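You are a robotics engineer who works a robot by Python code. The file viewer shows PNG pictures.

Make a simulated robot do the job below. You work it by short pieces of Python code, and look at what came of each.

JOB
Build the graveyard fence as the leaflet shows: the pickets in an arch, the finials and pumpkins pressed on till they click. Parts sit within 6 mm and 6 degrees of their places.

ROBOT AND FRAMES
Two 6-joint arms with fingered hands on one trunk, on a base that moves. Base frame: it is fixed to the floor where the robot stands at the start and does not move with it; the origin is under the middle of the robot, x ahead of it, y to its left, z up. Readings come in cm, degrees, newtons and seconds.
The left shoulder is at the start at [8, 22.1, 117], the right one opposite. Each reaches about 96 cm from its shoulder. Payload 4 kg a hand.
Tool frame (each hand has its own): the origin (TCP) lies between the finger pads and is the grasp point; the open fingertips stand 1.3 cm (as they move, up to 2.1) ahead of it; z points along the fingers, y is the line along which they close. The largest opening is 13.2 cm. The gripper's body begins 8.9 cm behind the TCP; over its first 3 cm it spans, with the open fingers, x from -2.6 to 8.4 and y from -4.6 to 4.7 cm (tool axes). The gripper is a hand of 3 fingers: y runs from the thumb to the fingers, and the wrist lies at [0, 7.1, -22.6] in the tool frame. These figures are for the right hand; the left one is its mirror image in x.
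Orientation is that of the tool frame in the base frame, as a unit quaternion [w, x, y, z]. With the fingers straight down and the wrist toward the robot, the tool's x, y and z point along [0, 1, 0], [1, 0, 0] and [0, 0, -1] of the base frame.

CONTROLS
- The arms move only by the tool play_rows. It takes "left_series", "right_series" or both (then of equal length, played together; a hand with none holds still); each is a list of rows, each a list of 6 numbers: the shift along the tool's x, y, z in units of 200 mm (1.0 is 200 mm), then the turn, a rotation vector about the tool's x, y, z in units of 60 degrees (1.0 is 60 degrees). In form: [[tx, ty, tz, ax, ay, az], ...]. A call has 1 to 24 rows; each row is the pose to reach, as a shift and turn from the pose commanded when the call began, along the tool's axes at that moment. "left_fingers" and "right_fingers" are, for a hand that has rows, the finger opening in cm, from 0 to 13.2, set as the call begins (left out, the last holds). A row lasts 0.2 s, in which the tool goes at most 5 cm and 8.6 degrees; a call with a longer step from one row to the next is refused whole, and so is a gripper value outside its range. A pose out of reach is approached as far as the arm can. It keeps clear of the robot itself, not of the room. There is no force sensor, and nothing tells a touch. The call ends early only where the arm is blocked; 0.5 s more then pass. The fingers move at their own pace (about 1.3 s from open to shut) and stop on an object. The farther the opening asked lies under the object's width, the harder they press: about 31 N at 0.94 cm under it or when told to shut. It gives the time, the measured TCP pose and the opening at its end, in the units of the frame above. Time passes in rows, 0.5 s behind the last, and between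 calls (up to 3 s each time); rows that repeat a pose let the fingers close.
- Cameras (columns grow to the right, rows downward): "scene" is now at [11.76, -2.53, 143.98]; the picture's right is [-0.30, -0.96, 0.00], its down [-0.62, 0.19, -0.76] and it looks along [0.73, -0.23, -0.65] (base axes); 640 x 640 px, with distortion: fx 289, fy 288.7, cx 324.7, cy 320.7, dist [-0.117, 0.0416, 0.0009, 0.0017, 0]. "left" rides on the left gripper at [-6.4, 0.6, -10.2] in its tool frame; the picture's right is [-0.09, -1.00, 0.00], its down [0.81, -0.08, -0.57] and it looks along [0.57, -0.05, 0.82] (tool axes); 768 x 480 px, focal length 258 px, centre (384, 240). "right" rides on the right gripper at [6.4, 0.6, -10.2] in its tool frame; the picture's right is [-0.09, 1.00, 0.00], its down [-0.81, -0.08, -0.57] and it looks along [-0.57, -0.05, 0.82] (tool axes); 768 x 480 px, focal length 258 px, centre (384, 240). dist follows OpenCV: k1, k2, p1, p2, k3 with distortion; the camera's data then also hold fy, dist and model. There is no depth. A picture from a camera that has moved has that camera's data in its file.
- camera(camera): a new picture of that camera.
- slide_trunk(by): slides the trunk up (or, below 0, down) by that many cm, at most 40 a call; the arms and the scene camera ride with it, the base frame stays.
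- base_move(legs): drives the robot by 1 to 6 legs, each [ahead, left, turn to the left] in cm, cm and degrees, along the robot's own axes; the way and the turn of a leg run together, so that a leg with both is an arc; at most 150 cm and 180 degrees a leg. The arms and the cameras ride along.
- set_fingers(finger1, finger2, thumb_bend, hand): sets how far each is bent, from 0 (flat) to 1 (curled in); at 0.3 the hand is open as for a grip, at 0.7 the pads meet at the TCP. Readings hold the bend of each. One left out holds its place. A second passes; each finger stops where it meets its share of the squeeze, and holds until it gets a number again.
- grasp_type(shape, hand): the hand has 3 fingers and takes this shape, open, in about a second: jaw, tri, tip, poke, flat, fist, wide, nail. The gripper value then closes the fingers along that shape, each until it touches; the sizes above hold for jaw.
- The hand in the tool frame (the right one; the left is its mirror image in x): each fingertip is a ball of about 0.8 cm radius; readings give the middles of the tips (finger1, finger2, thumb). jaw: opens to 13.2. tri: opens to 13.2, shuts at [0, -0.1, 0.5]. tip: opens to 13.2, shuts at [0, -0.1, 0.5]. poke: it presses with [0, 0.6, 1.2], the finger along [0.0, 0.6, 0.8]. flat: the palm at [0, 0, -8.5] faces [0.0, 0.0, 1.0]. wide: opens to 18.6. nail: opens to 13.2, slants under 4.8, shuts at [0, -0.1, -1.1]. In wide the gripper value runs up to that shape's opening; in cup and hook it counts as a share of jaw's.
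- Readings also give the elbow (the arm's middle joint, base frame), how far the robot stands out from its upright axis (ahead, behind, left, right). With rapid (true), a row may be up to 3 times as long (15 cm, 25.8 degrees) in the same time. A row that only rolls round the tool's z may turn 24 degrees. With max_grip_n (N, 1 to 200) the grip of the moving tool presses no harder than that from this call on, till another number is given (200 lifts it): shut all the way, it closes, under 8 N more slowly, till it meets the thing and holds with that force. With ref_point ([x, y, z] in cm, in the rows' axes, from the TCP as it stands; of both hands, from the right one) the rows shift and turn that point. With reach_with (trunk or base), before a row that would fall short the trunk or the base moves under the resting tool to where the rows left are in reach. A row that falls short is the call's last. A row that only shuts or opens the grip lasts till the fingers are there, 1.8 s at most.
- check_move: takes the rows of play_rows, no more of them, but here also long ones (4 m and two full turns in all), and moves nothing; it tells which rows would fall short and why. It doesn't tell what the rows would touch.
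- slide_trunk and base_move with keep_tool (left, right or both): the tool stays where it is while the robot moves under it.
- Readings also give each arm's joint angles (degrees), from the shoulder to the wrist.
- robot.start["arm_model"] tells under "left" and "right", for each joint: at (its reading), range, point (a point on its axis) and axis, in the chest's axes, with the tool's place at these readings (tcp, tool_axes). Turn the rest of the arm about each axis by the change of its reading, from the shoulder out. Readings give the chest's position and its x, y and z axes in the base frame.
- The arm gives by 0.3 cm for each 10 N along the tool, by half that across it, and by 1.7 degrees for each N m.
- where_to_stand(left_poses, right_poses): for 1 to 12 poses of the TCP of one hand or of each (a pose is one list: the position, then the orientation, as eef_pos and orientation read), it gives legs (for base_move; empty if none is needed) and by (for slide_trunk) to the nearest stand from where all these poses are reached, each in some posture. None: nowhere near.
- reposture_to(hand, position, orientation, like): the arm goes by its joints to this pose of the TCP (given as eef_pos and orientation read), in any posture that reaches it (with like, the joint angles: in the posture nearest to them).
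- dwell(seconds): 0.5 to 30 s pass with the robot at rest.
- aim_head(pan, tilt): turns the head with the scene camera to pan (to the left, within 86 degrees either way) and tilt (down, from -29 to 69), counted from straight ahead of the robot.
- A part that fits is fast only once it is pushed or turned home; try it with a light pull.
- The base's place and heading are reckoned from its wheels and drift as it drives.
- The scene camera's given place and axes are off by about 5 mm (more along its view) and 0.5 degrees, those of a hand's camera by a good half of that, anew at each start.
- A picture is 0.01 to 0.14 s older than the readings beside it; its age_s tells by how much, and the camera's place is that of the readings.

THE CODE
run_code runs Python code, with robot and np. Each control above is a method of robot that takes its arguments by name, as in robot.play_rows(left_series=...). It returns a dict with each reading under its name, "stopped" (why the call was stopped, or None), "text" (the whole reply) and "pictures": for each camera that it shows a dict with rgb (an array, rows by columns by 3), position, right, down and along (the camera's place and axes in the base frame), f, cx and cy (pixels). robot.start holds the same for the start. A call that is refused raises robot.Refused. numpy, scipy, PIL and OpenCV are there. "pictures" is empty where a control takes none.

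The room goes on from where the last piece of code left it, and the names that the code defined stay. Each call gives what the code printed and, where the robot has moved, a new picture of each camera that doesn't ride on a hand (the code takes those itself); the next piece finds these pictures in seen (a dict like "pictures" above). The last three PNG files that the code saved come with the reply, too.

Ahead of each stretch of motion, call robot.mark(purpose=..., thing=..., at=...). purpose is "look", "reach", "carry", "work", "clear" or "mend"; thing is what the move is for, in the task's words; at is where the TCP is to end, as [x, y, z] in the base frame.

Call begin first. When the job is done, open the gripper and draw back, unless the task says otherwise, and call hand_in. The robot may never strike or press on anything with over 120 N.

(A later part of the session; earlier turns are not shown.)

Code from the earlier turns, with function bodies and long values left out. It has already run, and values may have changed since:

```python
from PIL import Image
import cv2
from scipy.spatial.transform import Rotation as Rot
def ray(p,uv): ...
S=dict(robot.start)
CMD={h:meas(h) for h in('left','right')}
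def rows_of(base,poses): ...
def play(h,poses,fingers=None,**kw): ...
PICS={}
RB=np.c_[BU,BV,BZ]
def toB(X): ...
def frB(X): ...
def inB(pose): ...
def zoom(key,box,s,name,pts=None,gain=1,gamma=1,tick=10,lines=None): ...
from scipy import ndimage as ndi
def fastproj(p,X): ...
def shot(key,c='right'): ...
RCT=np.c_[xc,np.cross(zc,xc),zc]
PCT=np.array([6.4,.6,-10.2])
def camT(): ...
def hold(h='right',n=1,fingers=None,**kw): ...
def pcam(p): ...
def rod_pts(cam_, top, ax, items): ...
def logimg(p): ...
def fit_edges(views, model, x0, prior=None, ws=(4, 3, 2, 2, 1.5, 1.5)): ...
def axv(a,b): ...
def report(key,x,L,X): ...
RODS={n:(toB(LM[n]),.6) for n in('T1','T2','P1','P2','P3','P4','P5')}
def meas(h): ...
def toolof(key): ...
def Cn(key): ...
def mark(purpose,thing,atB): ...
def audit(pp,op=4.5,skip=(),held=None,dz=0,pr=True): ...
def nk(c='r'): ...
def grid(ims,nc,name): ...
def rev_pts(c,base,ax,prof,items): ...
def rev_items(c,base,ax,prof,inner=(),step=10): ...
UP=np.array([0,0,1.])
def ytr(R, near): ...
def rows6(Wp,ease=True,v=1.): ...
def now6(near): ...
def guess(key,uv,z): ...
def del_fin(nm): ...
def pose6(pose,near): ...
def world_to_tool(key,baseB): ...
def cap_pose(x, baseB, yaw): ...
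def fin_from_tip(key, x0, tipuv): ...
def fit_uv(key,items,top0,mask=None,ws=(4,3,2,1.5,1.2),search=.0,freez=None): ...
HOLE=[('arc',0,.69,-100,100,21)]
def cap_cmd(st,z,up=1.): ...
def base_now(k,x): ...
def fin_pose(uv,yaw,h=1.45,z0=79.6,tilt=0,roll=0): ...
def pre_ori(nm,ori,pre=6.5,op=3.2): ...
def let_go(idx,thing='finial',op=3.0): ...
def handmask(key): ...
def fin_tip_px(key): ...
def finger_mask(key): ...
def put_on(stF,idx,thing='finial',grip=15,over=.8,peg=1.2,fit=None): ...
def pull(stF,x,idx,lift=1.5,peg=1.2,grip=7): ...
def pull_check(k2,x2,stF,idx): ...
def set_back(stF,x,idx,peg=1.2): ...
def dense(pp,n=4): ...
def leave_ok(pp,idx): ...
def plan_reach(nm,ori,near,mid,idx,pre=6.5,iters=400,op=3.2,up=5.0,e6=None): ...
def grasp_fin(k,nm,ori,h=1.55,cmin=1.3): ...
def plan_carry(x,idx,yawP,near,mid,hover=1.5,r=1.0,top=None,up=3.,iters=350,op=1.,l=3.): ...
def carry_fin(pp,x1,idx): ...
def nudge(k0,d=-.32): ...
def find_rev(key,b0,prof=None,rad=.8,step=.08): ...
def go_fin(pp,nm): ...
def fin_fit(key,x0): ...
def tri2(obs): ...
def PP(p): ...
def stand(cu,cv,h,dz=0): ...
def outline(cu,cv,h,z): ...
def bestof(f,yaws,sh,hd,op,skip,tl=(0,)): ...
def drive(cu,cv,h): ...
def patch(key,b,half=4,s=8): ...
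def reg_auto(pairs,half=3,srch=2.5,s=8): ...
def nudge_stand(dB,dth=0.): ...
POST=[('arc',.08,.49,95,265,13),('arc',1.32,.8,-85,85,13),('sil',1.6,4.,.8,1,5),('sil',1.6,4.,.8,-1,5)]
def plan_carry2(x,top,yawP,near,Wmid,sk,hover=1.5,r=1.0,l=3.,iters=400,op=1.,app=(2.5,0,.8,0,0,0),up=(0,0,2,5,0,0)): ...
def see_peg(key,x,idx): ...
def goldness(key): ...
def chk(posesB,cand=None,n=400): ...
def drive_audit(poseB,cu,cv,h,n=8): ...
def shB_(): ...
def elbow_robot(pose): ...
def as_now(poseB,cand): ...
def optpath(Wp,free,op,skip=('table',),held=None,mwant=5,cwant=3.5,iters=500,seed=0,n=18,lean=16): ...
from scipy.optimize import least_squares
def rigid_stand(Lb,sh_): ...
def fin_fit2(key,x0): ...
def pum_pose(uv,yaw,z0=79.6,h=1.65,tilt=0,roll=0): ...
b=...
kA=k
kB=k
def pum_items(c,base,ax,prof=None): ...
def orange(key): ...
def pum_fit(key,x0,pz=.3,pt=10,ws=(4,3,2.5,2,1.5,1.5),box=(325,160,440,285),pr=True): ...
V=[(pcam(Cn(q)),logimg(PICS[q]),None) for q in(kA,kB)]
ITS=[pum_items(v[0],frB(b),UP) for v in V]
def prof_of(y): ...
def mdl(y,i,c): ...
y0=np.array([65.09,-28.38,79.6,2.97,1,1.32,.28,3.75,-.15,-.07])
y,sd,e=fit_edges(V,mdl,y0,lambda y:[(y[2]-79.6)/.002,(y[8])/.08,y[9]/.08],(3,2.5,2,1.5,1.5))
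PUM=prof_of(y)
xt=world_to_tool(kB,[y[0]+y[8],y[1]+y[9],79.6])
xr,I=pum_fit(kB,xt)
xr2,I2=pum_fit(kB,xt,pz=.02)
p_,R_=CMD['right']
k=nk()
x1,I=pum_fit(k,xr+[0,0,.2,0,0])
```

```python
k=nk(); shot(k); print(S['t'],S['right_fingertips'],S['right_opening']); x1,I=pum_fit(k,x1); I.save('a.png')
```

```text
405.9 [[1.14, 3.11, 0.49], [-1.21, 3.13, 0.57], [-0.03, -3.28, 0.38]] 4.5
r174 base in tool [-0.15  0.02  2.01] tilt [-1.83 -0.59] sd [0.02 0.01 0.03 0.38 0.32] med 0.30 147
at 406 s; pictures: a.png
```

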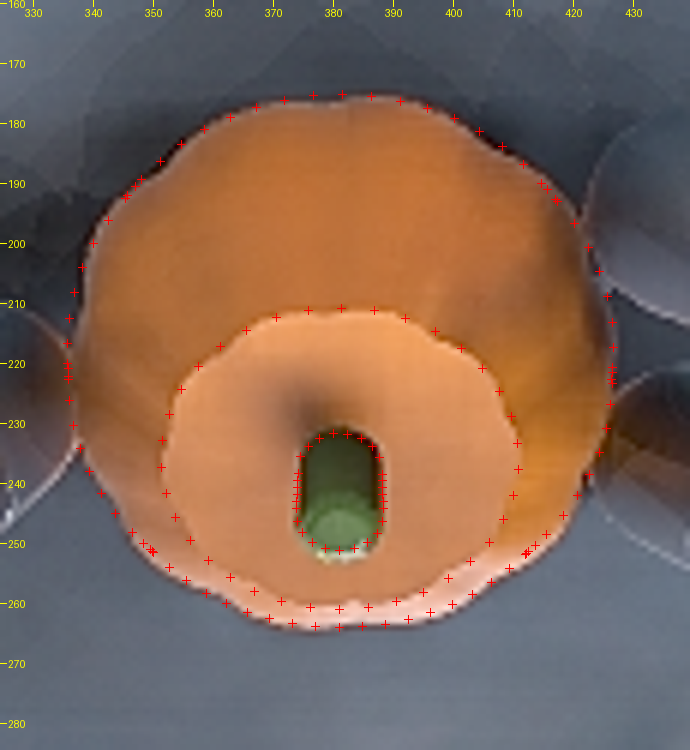

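```python
r=robot.camera(camera='right'); print([k_ for k_ in r if k_!='pictures'],r['text'][:300])
r=robot.check_move(right_series=[[0,0,0,0,0,0]]); print(r['text'][:400]); print(CMD['right'][0],toB(CMD['right'][0]))
def pum_held(x): a=axv(*x[3:]); return dict(part=(x[:3]-a*1.45,x[:3]-a*1.5,2.3))
BIAS=np.array([0,0,0,.8,.4])
x1c=x1+BIAS; RODS.pop('P1',None)
topL=np.array([68.55,34.95,106.3])
c6=now6(-85); e6=pose6(cap_pose(x1c,topL+[0,0,5.],0),0)
Wp=[c6,c6+[0,0,2.5,0,0,0],[66,-26,95,-72,2,-4],[66,-18,108,-50,0,0],[68,0,118,-22,0,0],[69,16,120,-8,0,0],[68.6,30,116.5,-2,0,0],e6]
Wp=optpath(Wp,[2,3,4,5,6],4.2,skip=('table','plate'),held=pum_held(x1),iters=600,cwant=3.8,n=26)
pp=rows6(Wp,v=.95); m,w=audit(pp,4.2,skip=('table','plate'),held=pum_held(x1))
print(robot.check_move(right_series=rows_of(CMD['right'],pp[:24]))['text'][:200])
```

```text
['stopped', 'text', 'taken'] taken
every row is in reach
right fingertips at the last pose, as now bent (base frame): [[56.9, -37.0, 81.4], [59.3, -37.2, 81.3], [57.6, -42.7, 81.4]]
[ 58.8  -39.62  81.79] [ 64.94 -28.47  81.79]
cost 10.98 iters 599
[[ 64.9 -28.5  81.8 -85.   -0.1  -0.9]
 [ 64.9 -28.5  84.3 -85.   -0.1  -0.9]
 [ 65.2 -25.   90.  -79.5   2.6  -3.7]
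 [ 63.3 -13.7 109.4 -50.5   3.8  -2.9]
 [ 68.4   1.5 118.  -20.2   2.8  -0.5]
 [ 70.   13.  122.1  -3.5   0.9   0. ]
 [ 69.2  28.9 115.6  -1.5   0.   -0.1]
 [ 68.6  34.8 113.3  -0.   -0.2  -1. ]]
0 [ 64.94 -28.47  83.86] m 47 D 56.1 [ 26.  90. -43. -68. -87.] [(4.7, 'leaf', 'part'), (6.3, 'postR', 'wrist')]
1 [ 65.08 -26.96  87.44] m 39 D 53.1 [ 20.  97. -43. -76. -89.] [(4.6, 'postR', 'wrist'), (6.4, 'leaf', 'part')]
2 [ 65.17 -24.46  90.89] m 32 D 50.2 [ 12. 104. -43. -83. -90.] [(4.1, 'postR', 'wrist'), (6.5, 'rail2', 'f2a')]
3 [ 64.93 -22.5   94.62] m 27 D 46.7 [  7. 112. -43. -88. -93.] [(4.4, 'rail2', 'f2a'), (5.9, 'postR', 'f2a')]
4 [ 64.48 -20.63  98.48] m 23 D 43.0 [  1. 119. -44. -92. -97.] [(4.1, 'rail2', 'f2b'), (4.8, 'postR', 'f2a')]
5 [ 63.97 -18.72 102.25] m 19 D 39.4 [  -5.  126.  -44.  -96. -100.] [(4.3, 'postR', 'f2a'), (4.6, 'rail2', 'f2c')]
6 [ 63.53 -16.67 105.74] m 14 D 36.2 [ -11.  132.  -45. -101. -104.] [(4.7, 'postR', 'f2b'), (5.8, 'rail2', 'part')]
7 [ 63.29 -14.36 108.72] m 10 D 33.8 [ -17.  136.  -46. -105. -108.] [(3.9, 'postR', 'part'), (7.4, 'rail2', 'part')]
8 [ 63.59 -11.62 111.12] m 7 D 32.5 [ -23.  139.  -47. -108. -112.] [(3.7, 'postR', 'part'), (6.6, 't7', 'part')]
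9 [ 64.74  -8.38 113.24] m 6 D 32.1 [ -27.  139.  -47. -109. -117.] [(4.8, 't7', 'part'), (4.9, 'postR', 'part')]
10 [ 66.28  -4.82 115.13] m 6 D 32.5 [ -30.  139.  -46. -109. -123.] [(4.6, 't7', 'part'), (5.1, 't6', 'part')]
11 [ 67.72  -1.12 116.85] m 6 D 33.5 [ -32.  137.  -45. -109. -128.] [(3.9, 't6', 'part'), (5.8, 'f6', 'part')]
12 [ 68.63   2.54 118.47] m 6 D 34.7 [ -34.  135.  -43. -109. -133.] [(4.0, 't5', 'part'), (5.2, 't6', 'part')]
13 [ 69.33   6.32 120.26] m 5 D 36.1 [ -36.  132.  -41. -110. -137.] [(4.5, 't5', 'part'), (4.8, 't4', 'part')]
14 [ 69.85  10.2  121.7 ] m 5 D 38.1 [ -38.  128.  -38. -110. -140.] [(3.8, 't4', 'part'), (5.6, 'f4', 'part')]
15 [ 69.98  14.04 122.05] m 6 D 40.9 [ -41.  123.  -38. -109. -140.] [(4.0, 't4', 'part'), (5.9, 'f4', 'part')]
16 [ 69.88  17.82 121.09] m 7 D 44.2 [ -43.  117.  -38. -108. -136.] [(5.0, 't4', 'part'), (5.3, 't3', 'part')]
17 [ 69.68  21.6  119.33] m 10 D 47.9 [ -46.  109.  -38. -105. -132.] [(4.5, 't3', 'part'), (6.1, 'f3', 'part')]
18 [ 69.42  25.37 117.3 ] m 13 D 51.7 [ -48.  101.  -38. -102. -127.] [(4.2, 't2', 'part'), (5.8, 't3', 'part')]
19 [ 69.14  29.15 115.53] m 17 D 55.4 [ -50.   92.  -38.  -98. -123.] [(4.7, 't1', 'part'), (4.7, 't2', 'part')]
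20 [ 68.79  32.94 114.05] m 20 D 59.2 [ -51.   82.  -38.  -95. -119.] [(4.3, 't1', 'part'), (5.0, 'postL', 'part')]
21 [ 68.58  34.83 113.31] m 22 D 61.2 [ -52.   76.  -38.  -93. -117.] [(4.1, 'postL', 'part'), (5.0, 't1', 'part')]
rows 22 min margin 5.2 worst (3.7, 'postR', 'part')
every row is in reach
right fingertips at the last pose, as now bent (base frame): [[69.5, 21.1, 112.9], [69.9, 23.5, 112.9], [75.4, 21.3, 113.0]]
at 406 s; pictures: scene
```

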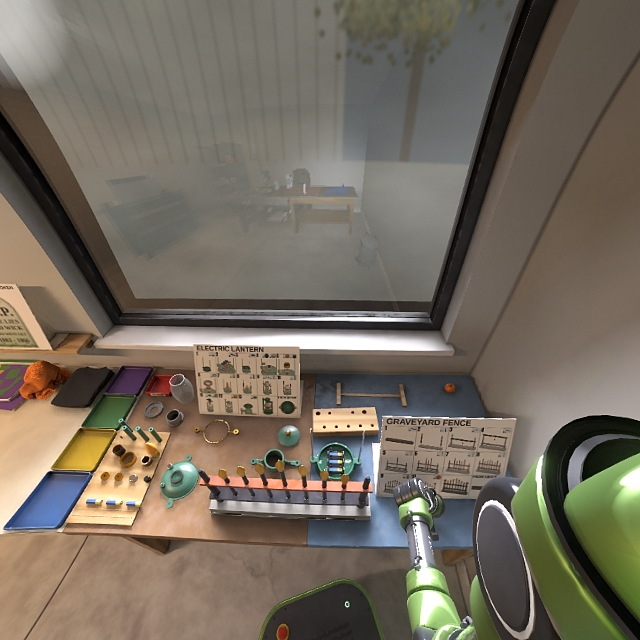

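```python
Wp[-1,2]+=.7; Wp[-2,2]+=.4; pp=rows6(Wp,v=.95); m,w=audit(pp,4.2,skip=('table','plate'),held=pum_held(x1),pr=False)
t=robot.check_move(right_series=rows_of(CMD['right'],pp[:24]))['text'][:200]; assert 'every row is in reach' in t and w[0]>3.3
mark('carry','pumpkin',topL+[0,0,.7]); play('right',pp); print(S['right_fingertips']); k=nk(); shot(k); kH=k
x,I=pum_fit(k,x1); c=pcam(Cn(k)); uv=fastproj(c,rod_pts(c,frB(topL),UP,POST)[0])
grid([I,zoom(k,(350,110,420,200),8,None,gamma=.8,pts=uv,tick=5)],2,'a.png'); Image.fromarray(PICS[k]['rgb']).save('b.png')
```

```text
rows 22 min margin 5.2 worst (3.7, 'postR', 'part')
right t 411.2 at [ 73.74  22.06 114.01] dev [0.04 0.05 0.  ] rot dev [ 0.02 -0.12  0.09] open 3.66 chest z 157.9
[[1.19, 2.74, 0.5], [-1.21, 2.47, 0.51], [-0.03, -2.6, 0.36]]
r175 base in tool [-0.28  0.06  2.02] tilt [-4.24 -0.29] sd [0.03 0.01 0.03 0.53 0.31] med 0.29 120
at 411 s; pictures: scene, a.png, b.png
```

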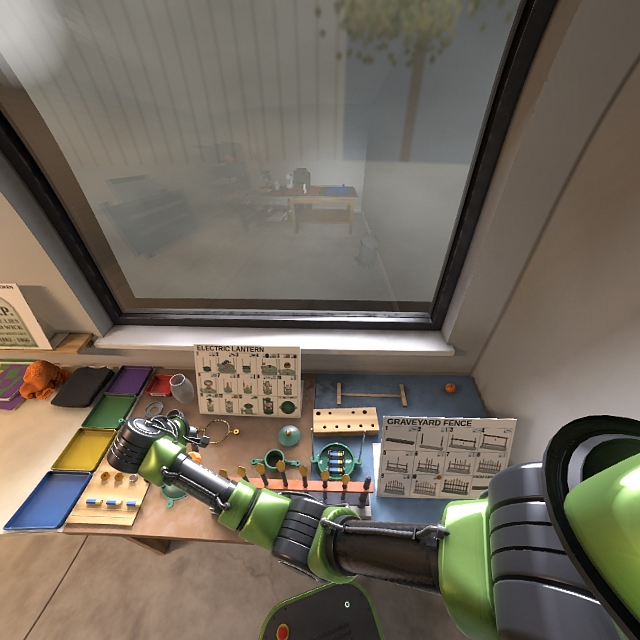

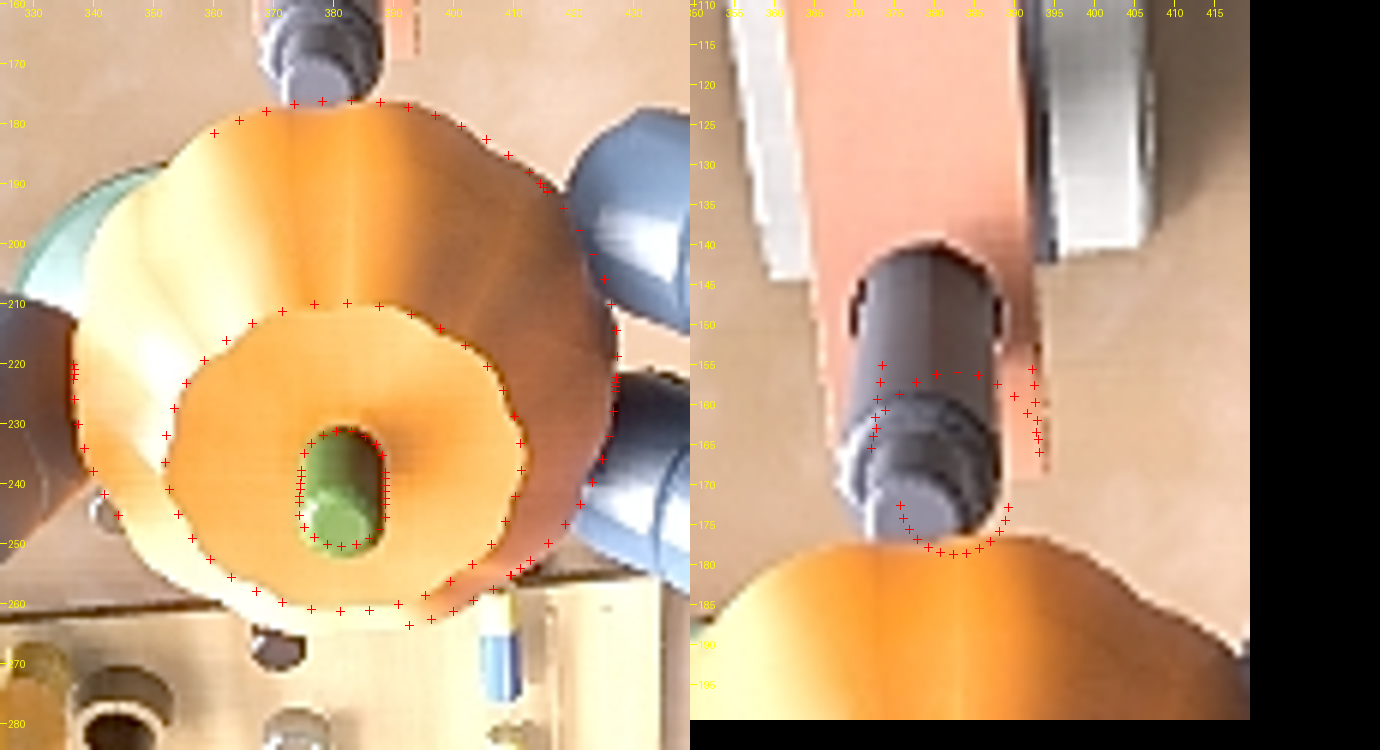

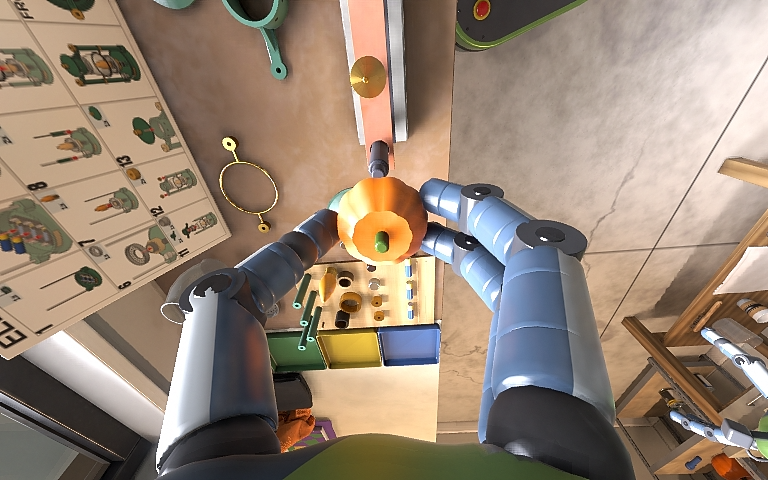

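```python
def see_post(k,top0,hole=True):
    m=ndi.binary_dilation(orange(k)&False,iterations=1).astype(np.uint8); m[175:,:]=1
    P1_=[('arc',1.32,.8,-85,85,17),('sil',1.6,4.,.8,1,8),('sil',1.6,4.,.8,-1,8),('arc',0.,.45,-100,100,11)]
    t,u2=fit_uv(k,P1_,top0,mask=m,search=.6)
    h,u1=fit_uv(k,[('arc',0.,.9,-100,100,21)],[t[0],t[1],99.53],search=.3,mask=m)
    return t,h,np.vstack([u1,u2])
print(HOLE)
t,h,uv=see_post(kH,topL+[.3,.1,0]); print(t,h)
grid([zoom(kH,(360,130,400,185),14,None,gamma=.8,tick=5),zoom(kH,(360,130,400,185),14,None,gamma=.8,pts=uv,tick=5)],2,'a.png')
report(kH,x+BIAS,0,frB(t))
```

```text
[('arc', 0, 0.69, -100, 100, 21)]
r175 [68.85 35.14] sd [0.02 0.02] med 0.28
r175 [68.96 35.08] sd [0.02 0.02] med 0.17
[ 68.85  35.14 106.3 ] [68.96 35.08 99.53]
tip [ 68.54  35.1  111.88] hole [ 68.85  35.14 106.3 ] tip-hole [-0.3  -0.04  5.58] lean of foot u,v deg [-0.19  2.29]
at 411 s; pictures: a.png
```

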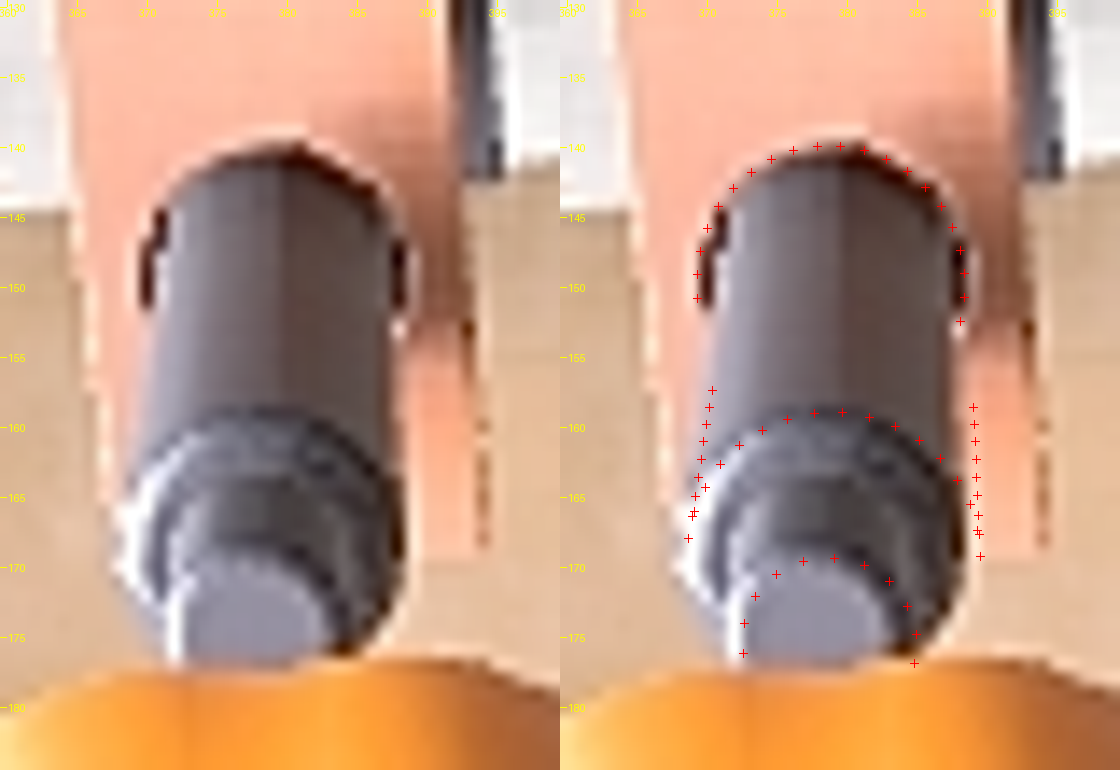

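```python
xh=np.array([-.26,.06,2.02,-3.2,0.]); stP=(kH,xh,np.array([68.93,35.11,106.3])); zt=106.3
pp=[cap_cmd(stP,z) for z in(zt+4.4,zt+2.4,zt+1.0,zt+.4,zt+.05,zt-.25,zt-.6)]
m,w=audit(pp,3.8,skip=('table','plate','postL'),held=pum_held(xh),pr=False)
play('right',pp); print(S['right_fingertips']); k=nk(); shot(k); x2,I=pum_fit(k,x); print(base_now(k,x2))
grid([zoom(kH,(325,160,440,285),6,None,gamma=.7),I],2,'a.png')
```

```text
rows 7 min margin 21.7 worst (2.9, 'f1', 'part')
right t 412.9 at [ 74.24  22.15 107.97] dev [0.14 0.11 0.13] rot dev [ 0.2  -0.16  0.1 ] open 3.67 chest z 157.9
[[1.16, 2.51, 0.47], [-1.16, 2.37, 0.4], [0.0, -2.52, 0.31]]
r176 base in tool [-0.28  0.24  1.75] tilt [-4.08  3.48] sd [0.03 0.01 0.03 0.45 0.34] med 0.34 131
[ 68.79  35.31 106.04]
at 413 s; pictures: scene, a.png
```

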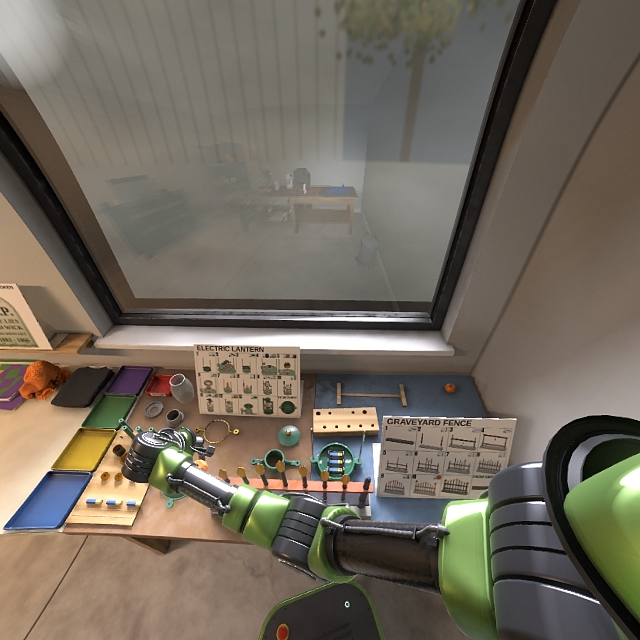

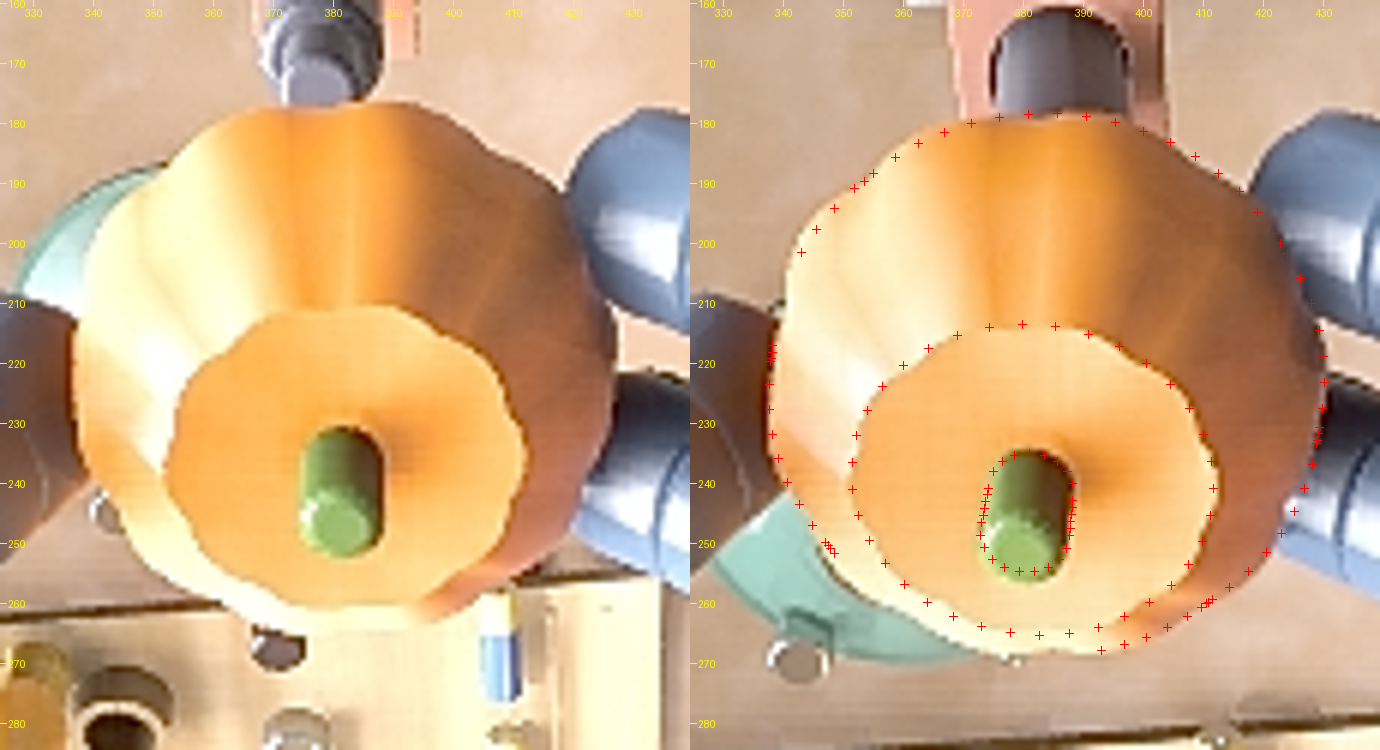

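```python
kC=k
def post_now(k,h0,ymask=177):
    m=np.zeros((480,768),np.uint8); m[ymask:,:]=1
    h,u1=fit_uv(k,[('arc',0.,.9,-100,100,21)],[h0[0],h0[1],99.53],search=.4,mask=m); return h,u1
h,u1=post_now(kC,[68.96,35.08]); print('hole',h,'pumpkin base',base_now(kC,x2),'post top in tool',world_to_tool(kC,[h[0],h[1],106.3]),'pumpkin',x2)
print('earlier: post top in tool',world_to_tool(kH,[68.93,35.11,106.3]))
print('tool',toB(toolof(kC)[0]),inB(meas('right'))[0],inB(CMD['right'])[0], ytr(RB.T@toolof(kC)[1],0))
zoom(kC,(362,145,412,190),16,None,gamma=.8,pts=u1,tick=5).save('a.png')
```

```text
r176 [68.76 35.2 ] sd [0.02 0.02] med 0.10
hole [68.76 35.2  99.53] pumpkin base [ 68.79  35.31 106.04] post top in tool [-0.17  0.28  1.5  -2.86 -0.07] pumpkin [-0.28  0.24  1.75 -4.08  3.48]
earlier: post top in tool [-0.4  -0.34  7.6  -1.15 -0.08]
tool [ 69.04  35.11 107.8 ] [ 69.08  35.07 107.97] [ 68.96  34.94 107.84] [ 0.04 -0.07 -2.86]
at 413 s; pictures: a.png
```

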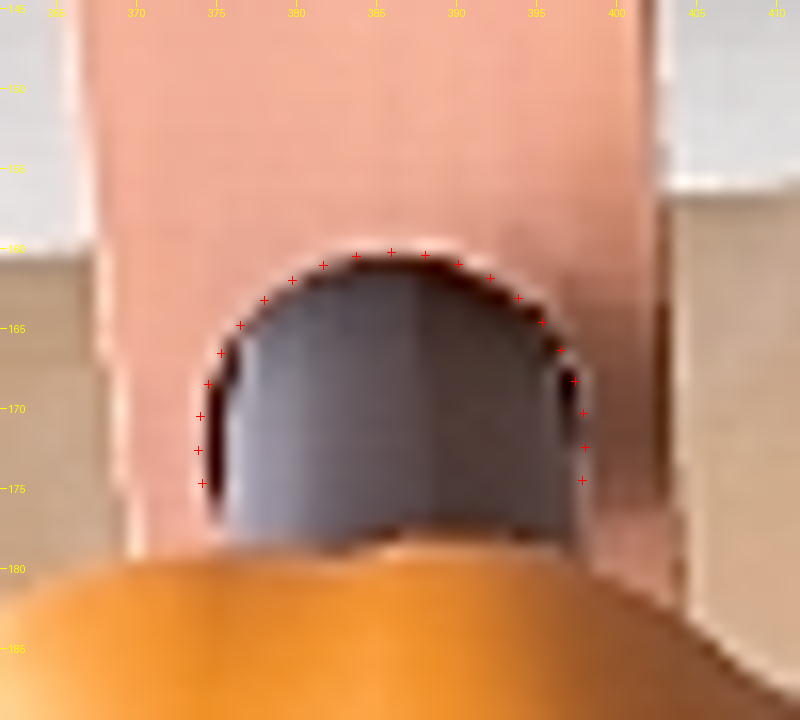

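```python
mark('mend','pumpkin',[68.8,35.15,108.3])
xm=np.array([-.27,.17,1.85,-3.2,2.2]); stP=(kC,xm,np.array([68.76,35.22,106.3]))
play('right',[cap_cmd(stP,z) for z in(106.3,106.6)]); print(S['right_fingertips']); k=nk(); shot(k); kD=k
x3,I=pum_fit(k,xm); h,u1=post_now(k,[68.8,35.15],ymask=176)
print('hole',h,'pumpkin base',base_now(k,x3),'post top in tool',world_to_tool(k,[h[0],h[1],106.3]),'pumpkin',x3)
grid([I,zoom(k,(362,145,412,190),14,None,gamma=.8,pts=u1,tick=5)],2,'a.png')
```

```text
right t 414.5 at [ 73.9   22.05 108.58] dev [-0.01  0.03  0.08] rot dev [ 0.01 -0.1   0.07] open 3.67 chest z 157.9
[[1.16, 2.51, 0.47], [-1.15, 2.47, 0.4], [0.0, -2.52, 0.31]]
r177 base in tool [-0.27  0.25  1.8 ] tilt [-3.08  3.99] sd [0.03 0.02 0.03 0.46 0.34] med 0.30 115
r177 [68.9  35.24] sd [0.02 0.02] med 0.11
hole [68.9  35.24 99.53] pumpkin base [ 68.57  35.13 106.74] post top in tool [-0.4  -0.06  2.24 -3.51  2.15] pumpkin [-0.27  0.25  1.8  -3.08  3.99]
at 414 s; pictures: scene, a.png
```

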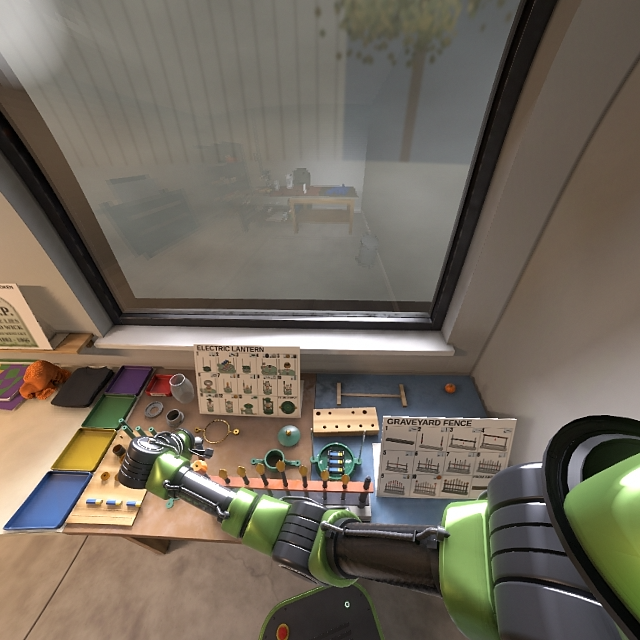

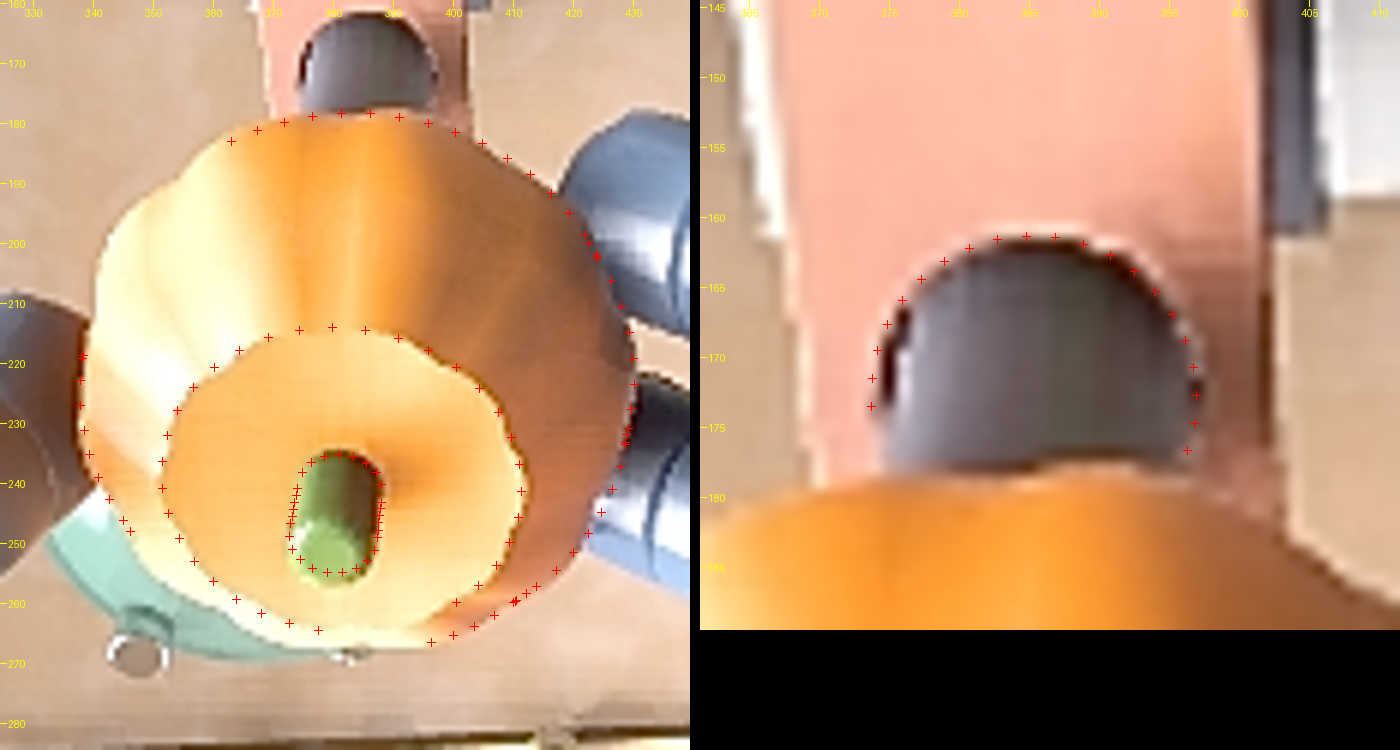

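```python
def relreg(k0,k1,zs=79.7,roi=None):
    c0,c1=pcam(Cn(k0)),pcam(Cn(k1)); g=[cv2.cvtColor(PICS[k]['rgb'],cv2.COLOR_RGB2GRAY) for k in(k0,k1)]
    m=np.zeros((480,768),np.uint8); m[5:200,150:345]=255; m[100:270,150:260]=255; m[275:370,290:440]=255; m[60:150,345:360]=255; m[60:150,404:420]=255
    p0=cv2.goodFeaturesToTrack(g[0],200,.02,5,mask=m).reshape(-1,2); X=np.array([frB(guess(k0,q,zs)) for q in p0]); pr=fastproj(c1,X).astype(np.float32)
    p1,st,er=cv2.calcOpticalFlowPyrLK(g[0],g[1],p0,pr.copy(),winSize=(13,13),maxLevel=1,flags=cv2.OPTFLOW_USE_INITIAL_FLOW); ok=(st[:,0]==1)&(np.linalg.norm(p1-pr,axis=1)<5)
    def cc(y):
        D=Rot.from_rotvec(np.radians(y[3:])).as_matrix(); q=dict(c1); q.update(position=c1['position']+y[:3],right=D@c1['right'],down=D@c1['down'],along=D@c1['along']); return q
    r=least_squares(lambda y:np.r_[((fastproj(cc(y),X[ok])-p1[ok])/.3).ravel(),y[:3]/.12,y[3:]/.2],np.zeros(6),loss='soft_l1'); print(k0,k1,ok.sum(),'corr',r.x,'res',np.median(np.abs(r.fun))*.3)
    return c1,cc(r.x)
c1,c1c=relreg(kD,kC)
q=fastproj(c1,np.array([frB([68.76,35.2,99.53])]))[0]; d=ray(c1c,q); o=c1c['position']; print('hole in r176, in the frame of r177',toB(o+d*(99.53-o[2])/d[2]))
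```

```text
r177 r176 186 corr [ 0.03  0.02  0.19 -0.06  0.   -0.07] res 0.17045716361192834
hole in r176, in the frame of r177 [68.8  35.26 99.53]
at 414 s; pictures: none, as the robot has not moved
```

```python
xm=np.array([-.27,.25,1.8,-2.9,4.0]); stP=(kD,xm,np.array([68.84,35.26,106.3]))
play('right',[cap_cmd(stP,z) for z in(106.55,106.45)]); k=nk(); shot(k); kE=k
x3,I=pum_fit(k,xm); h,u1=post_now(k,[68.9,35.2],ymask=176); b=base_now(k,x3)
print('hole',h,'pumpkin base',b,'post top in tool',world_to_tool(k,[h[0]-.06,h[1]+.02,b[2]]),'pumpkin',x3)
grid([I,zoom(k,(362,145,412,190),14,None,gamma=.8,pts=u1,tick=5)],2,'a.png')
```

```text
right t 415.1 at [ 74.09  21.98 108.38] dev [-0.04 -0.1   0.16] rot dev [ 0.01  0.25 -0.12] open 3.67 chest z 157.9
r178 base in tool [-0.22  0.27  1.78] tilt [-2.43  4.26] sd [0.03 0.02 0.03 0.49 0.37] med 0.34 117
r178 [68.94 35.16] sd [0.02 0.02] med 0.06
hole [68.94 35.16 99.53] pumpkin base [ 68.88  35.08 106.46] post top in tool [-0.32  0.27  1.77 -2.93  3.78] pumpkin [-0.22  0.27  1.78 -2.43  4.26]
at 415 s; pictures: scene, a.png
```

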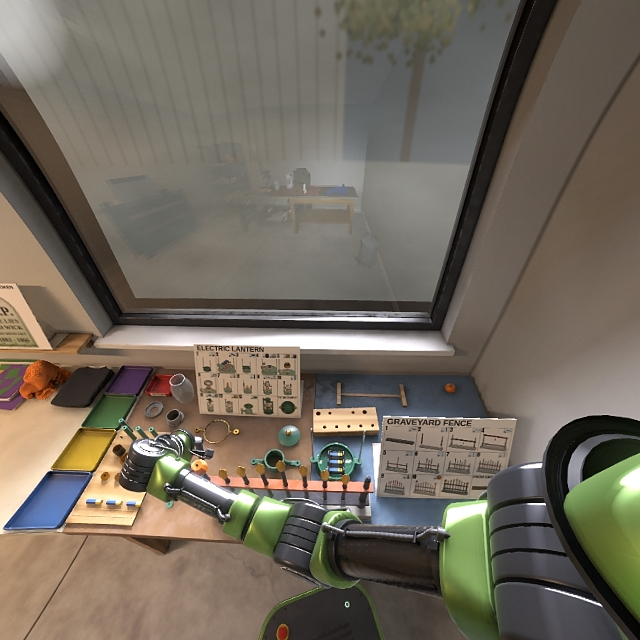

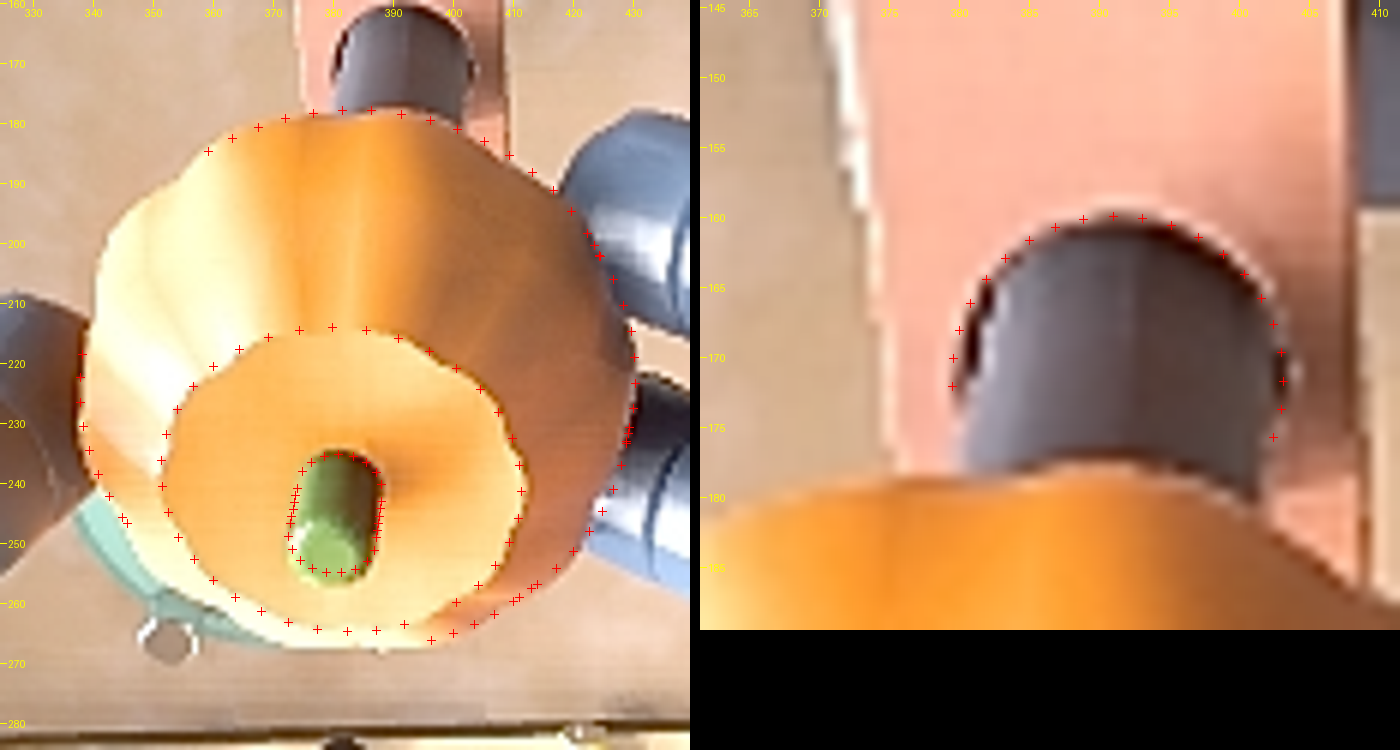

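```python
mark('carry','pumpkin',[68.9,35.15,106.8])
p_,R_=CMD['right']; p_=p_+RB@[0,.04,0]
play('right',[(p_-[0,0,d],R_) for d in(.25,.55,.9)]); print(S['right_fingertips']); k=nk(); shot(k); kF=k
x4,I=pum_fit(k,x3); b=base_now(k,x4); print('pumpkin base',b)
grid([zoom(kE,(325,150,440,285),6,None,gamma=.7),zoom(k,(325,150,440,285),6,None,gamma=.7)],2,'a.png')
```

```text
right t 416.1 at [ 74.18  22.15 107.61] dev [0.04 0.03 0.29] rot dev [0.07 0.17 0.04] open 3.56 chest z 157.9
[[1.16, 2.51, 0.47], [-1.26, 2.3, 0.37], [-0.02, -2.37, 0.31]]
r179 base in tool [-0.17  0.13  1.4 ] tilt [-9.57  0.13] sd [0.02 0.02 0.03 0.42 0.37] med 0.27 120
pumpkin base [ 69.1   35.21 106.17]
at 416 s; pictures: scene, a.png
```

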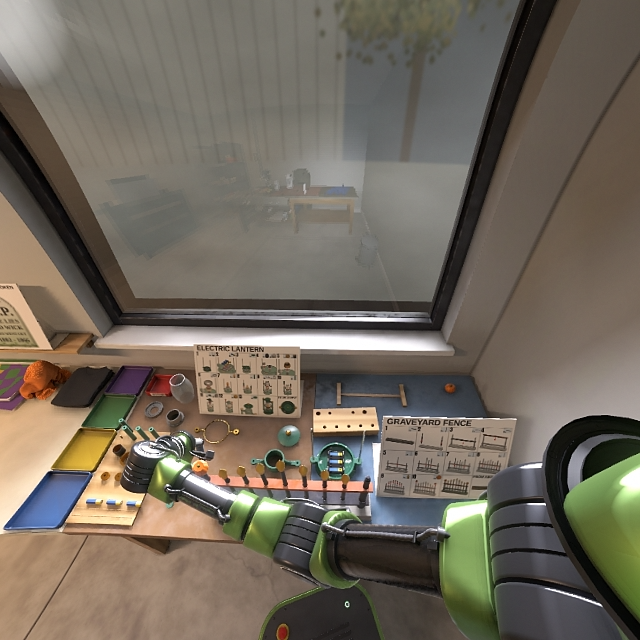

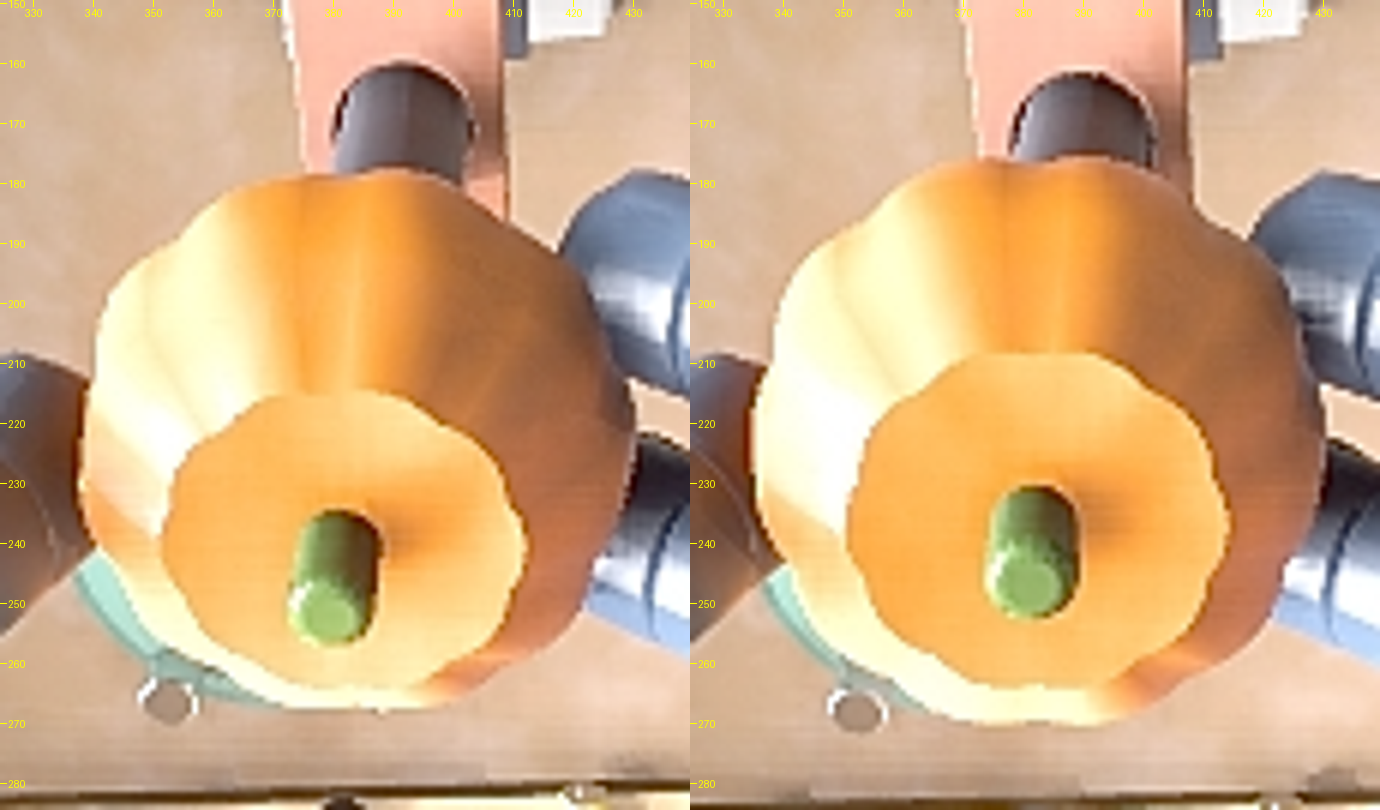

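```python
h,u1=post_now(kF,[68.95,35.2],ymask=174); b=base_now(kF,x4)
print('hole',h,'pumpkin base',b,'post top in tool',world_to_tool(kF,[h[0]-.06,h[1]+.02,b[2]]),'pumpkin',x4)
def tool_in(kref,k):
    c1,cc=relreg(kref,k); R=np.stack([cc['right'],cc['down'],cc['along']],1)@RCT.T; return cc['position']-R@PCT,R,c1,cc
for q,hq,xq in((kH,[68.96,35.08],x),(kC,[68.76,35.2],x2),(kD,[68.9,35.24],[-.27,.25,1.8]),(kF,h[:2],x4)):
    p,R,c1,cc=tool_in(kE,q); uv=fastproj(c1,np.array([frB([hq[0],hq[1],99.53])]))[0]; d=ray(cc,uv); o=cc['position']
    print('   ',q,'tool',toB(p),'hole',toB(o+d*(99.53-o[2])/d[2]),'base',toB(p+R@np.array(xq[:3])))
print('    ref tool',toB(toolof(kE)[0]),'base',base_now(kE,x3))
```

```text
r179 [68.7  35.22] sd [0.02 0.03] med 0.13
hole [68.7  35.22 99.53] pumpkin base [ 69.1   35.21 106.17] post top in tool [-0.2   0.58  1.37 -2.74  3.89] pumpkin [-0.17  0.13  1.4  -9.57  0.13]
r178 r175 155 corr [-0.64  0.07  0.02  0.09 -0.77 -0.02] res 0.33711306540047303
    r175 tool [ 67.92  34.87 114.08] hole [68.65 35.15 99.53] base [ 67.89  35.11 112.05]
r178 r176 185 corr [-0.01 -0.04  0.06 -0.04 -0.14 -0.05] res 0.17127382324989074
    r176 tool [ 68.89  35.08 107.99] hole [68.81 35.17 99.53] base [ 68.65  35.27 106.23]
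r178 r177 193 corr [-0.02 -0.12 -0.19  0.09 -0.17  0.05] res 0.08939020029833956
    r177 tool [ 68.59  34.89 108.49] hole [68.93 35.1  99.53] base [ 68.42  35.04 106.67]
r178 r179 196 corr [ 0.06  0.09  0.08 -0.19  0.25 -0.04] res 0.11734924975490912
    r179 tool [ 68.96  35.18 107.75] hole [68.69 35.26 99.53] base [ 68.92  35.27 106.33]
    ref tool [ 69.03  34.96 108.26] base [ 68.88  35.08 106.46]
at 416 s; pictures: none, as the robot has not moved
```

```python
m=np.zeros((480,768),np.uint8); m[174:,:]=1
h,u1=fit_uv(kF,[('arc',0.,.9,-80,80,21)],[69.0,35.2,99.53],mask=m,ws=(2,1.5,1.2))
print('hole',h,'pumpkin base',b,'post top in tool',world_to_tool(kF,[h[0]-.06,h[1]+.02,b[2]]),'pumpkin',x4)
x4,I=pum_fit(kF,x4)
grid([I,zoom(kF,(362,145,412,190),14,None,gamma=.8,pts=u1,tick=5)],2,'a.png')
```

```text
r179 [69.16 35.26] sd [0.02 0.01] med 0.07
hole [69.16 35.26 99.53] pumpkin base [ 69.1   35.21 106.17] post top in tool [-0.24  0.13  1.4  -2.74  3.89] pumpkin [-0.17  0.13  1.4  -9.57  0.13]
r179 base in tool [-0.17  0.13  1.4 ] tilt [-9.57  0.17] sd [0.02 0.02 0.03 0.42 0.35] med 0.24 120
at 416 s; pictures: a.png
```

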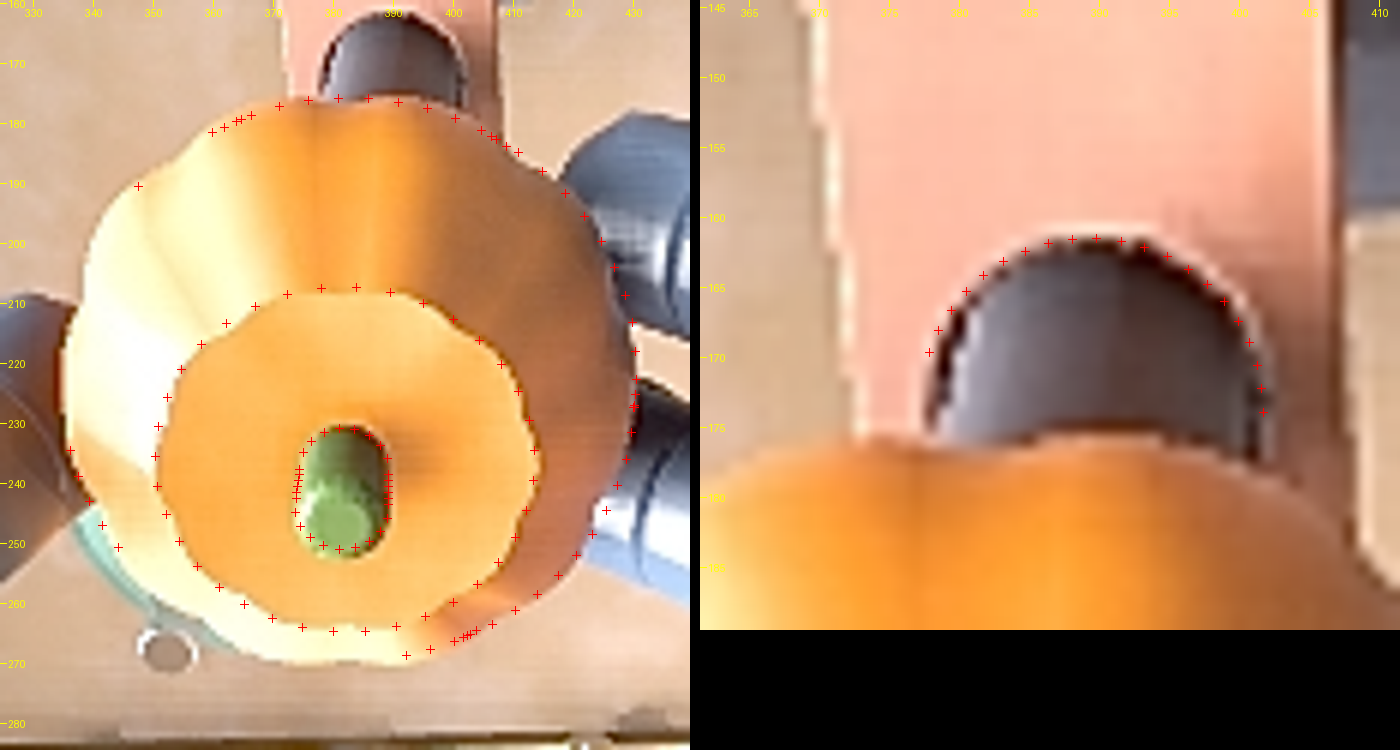

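```python
p=robot.camera(camera='left'); 
pl=p['pictures']['left'] if 'pictures' in p else p
Image.fromarray(pl['rgb']).save('a.png')
shot('s179','scene'); zoom('s179',(170,440,230,500),12,None,gamma=.8,tick=5).save('b.png')
```

```text
at 416 s; pictures: a.png, b.png
```

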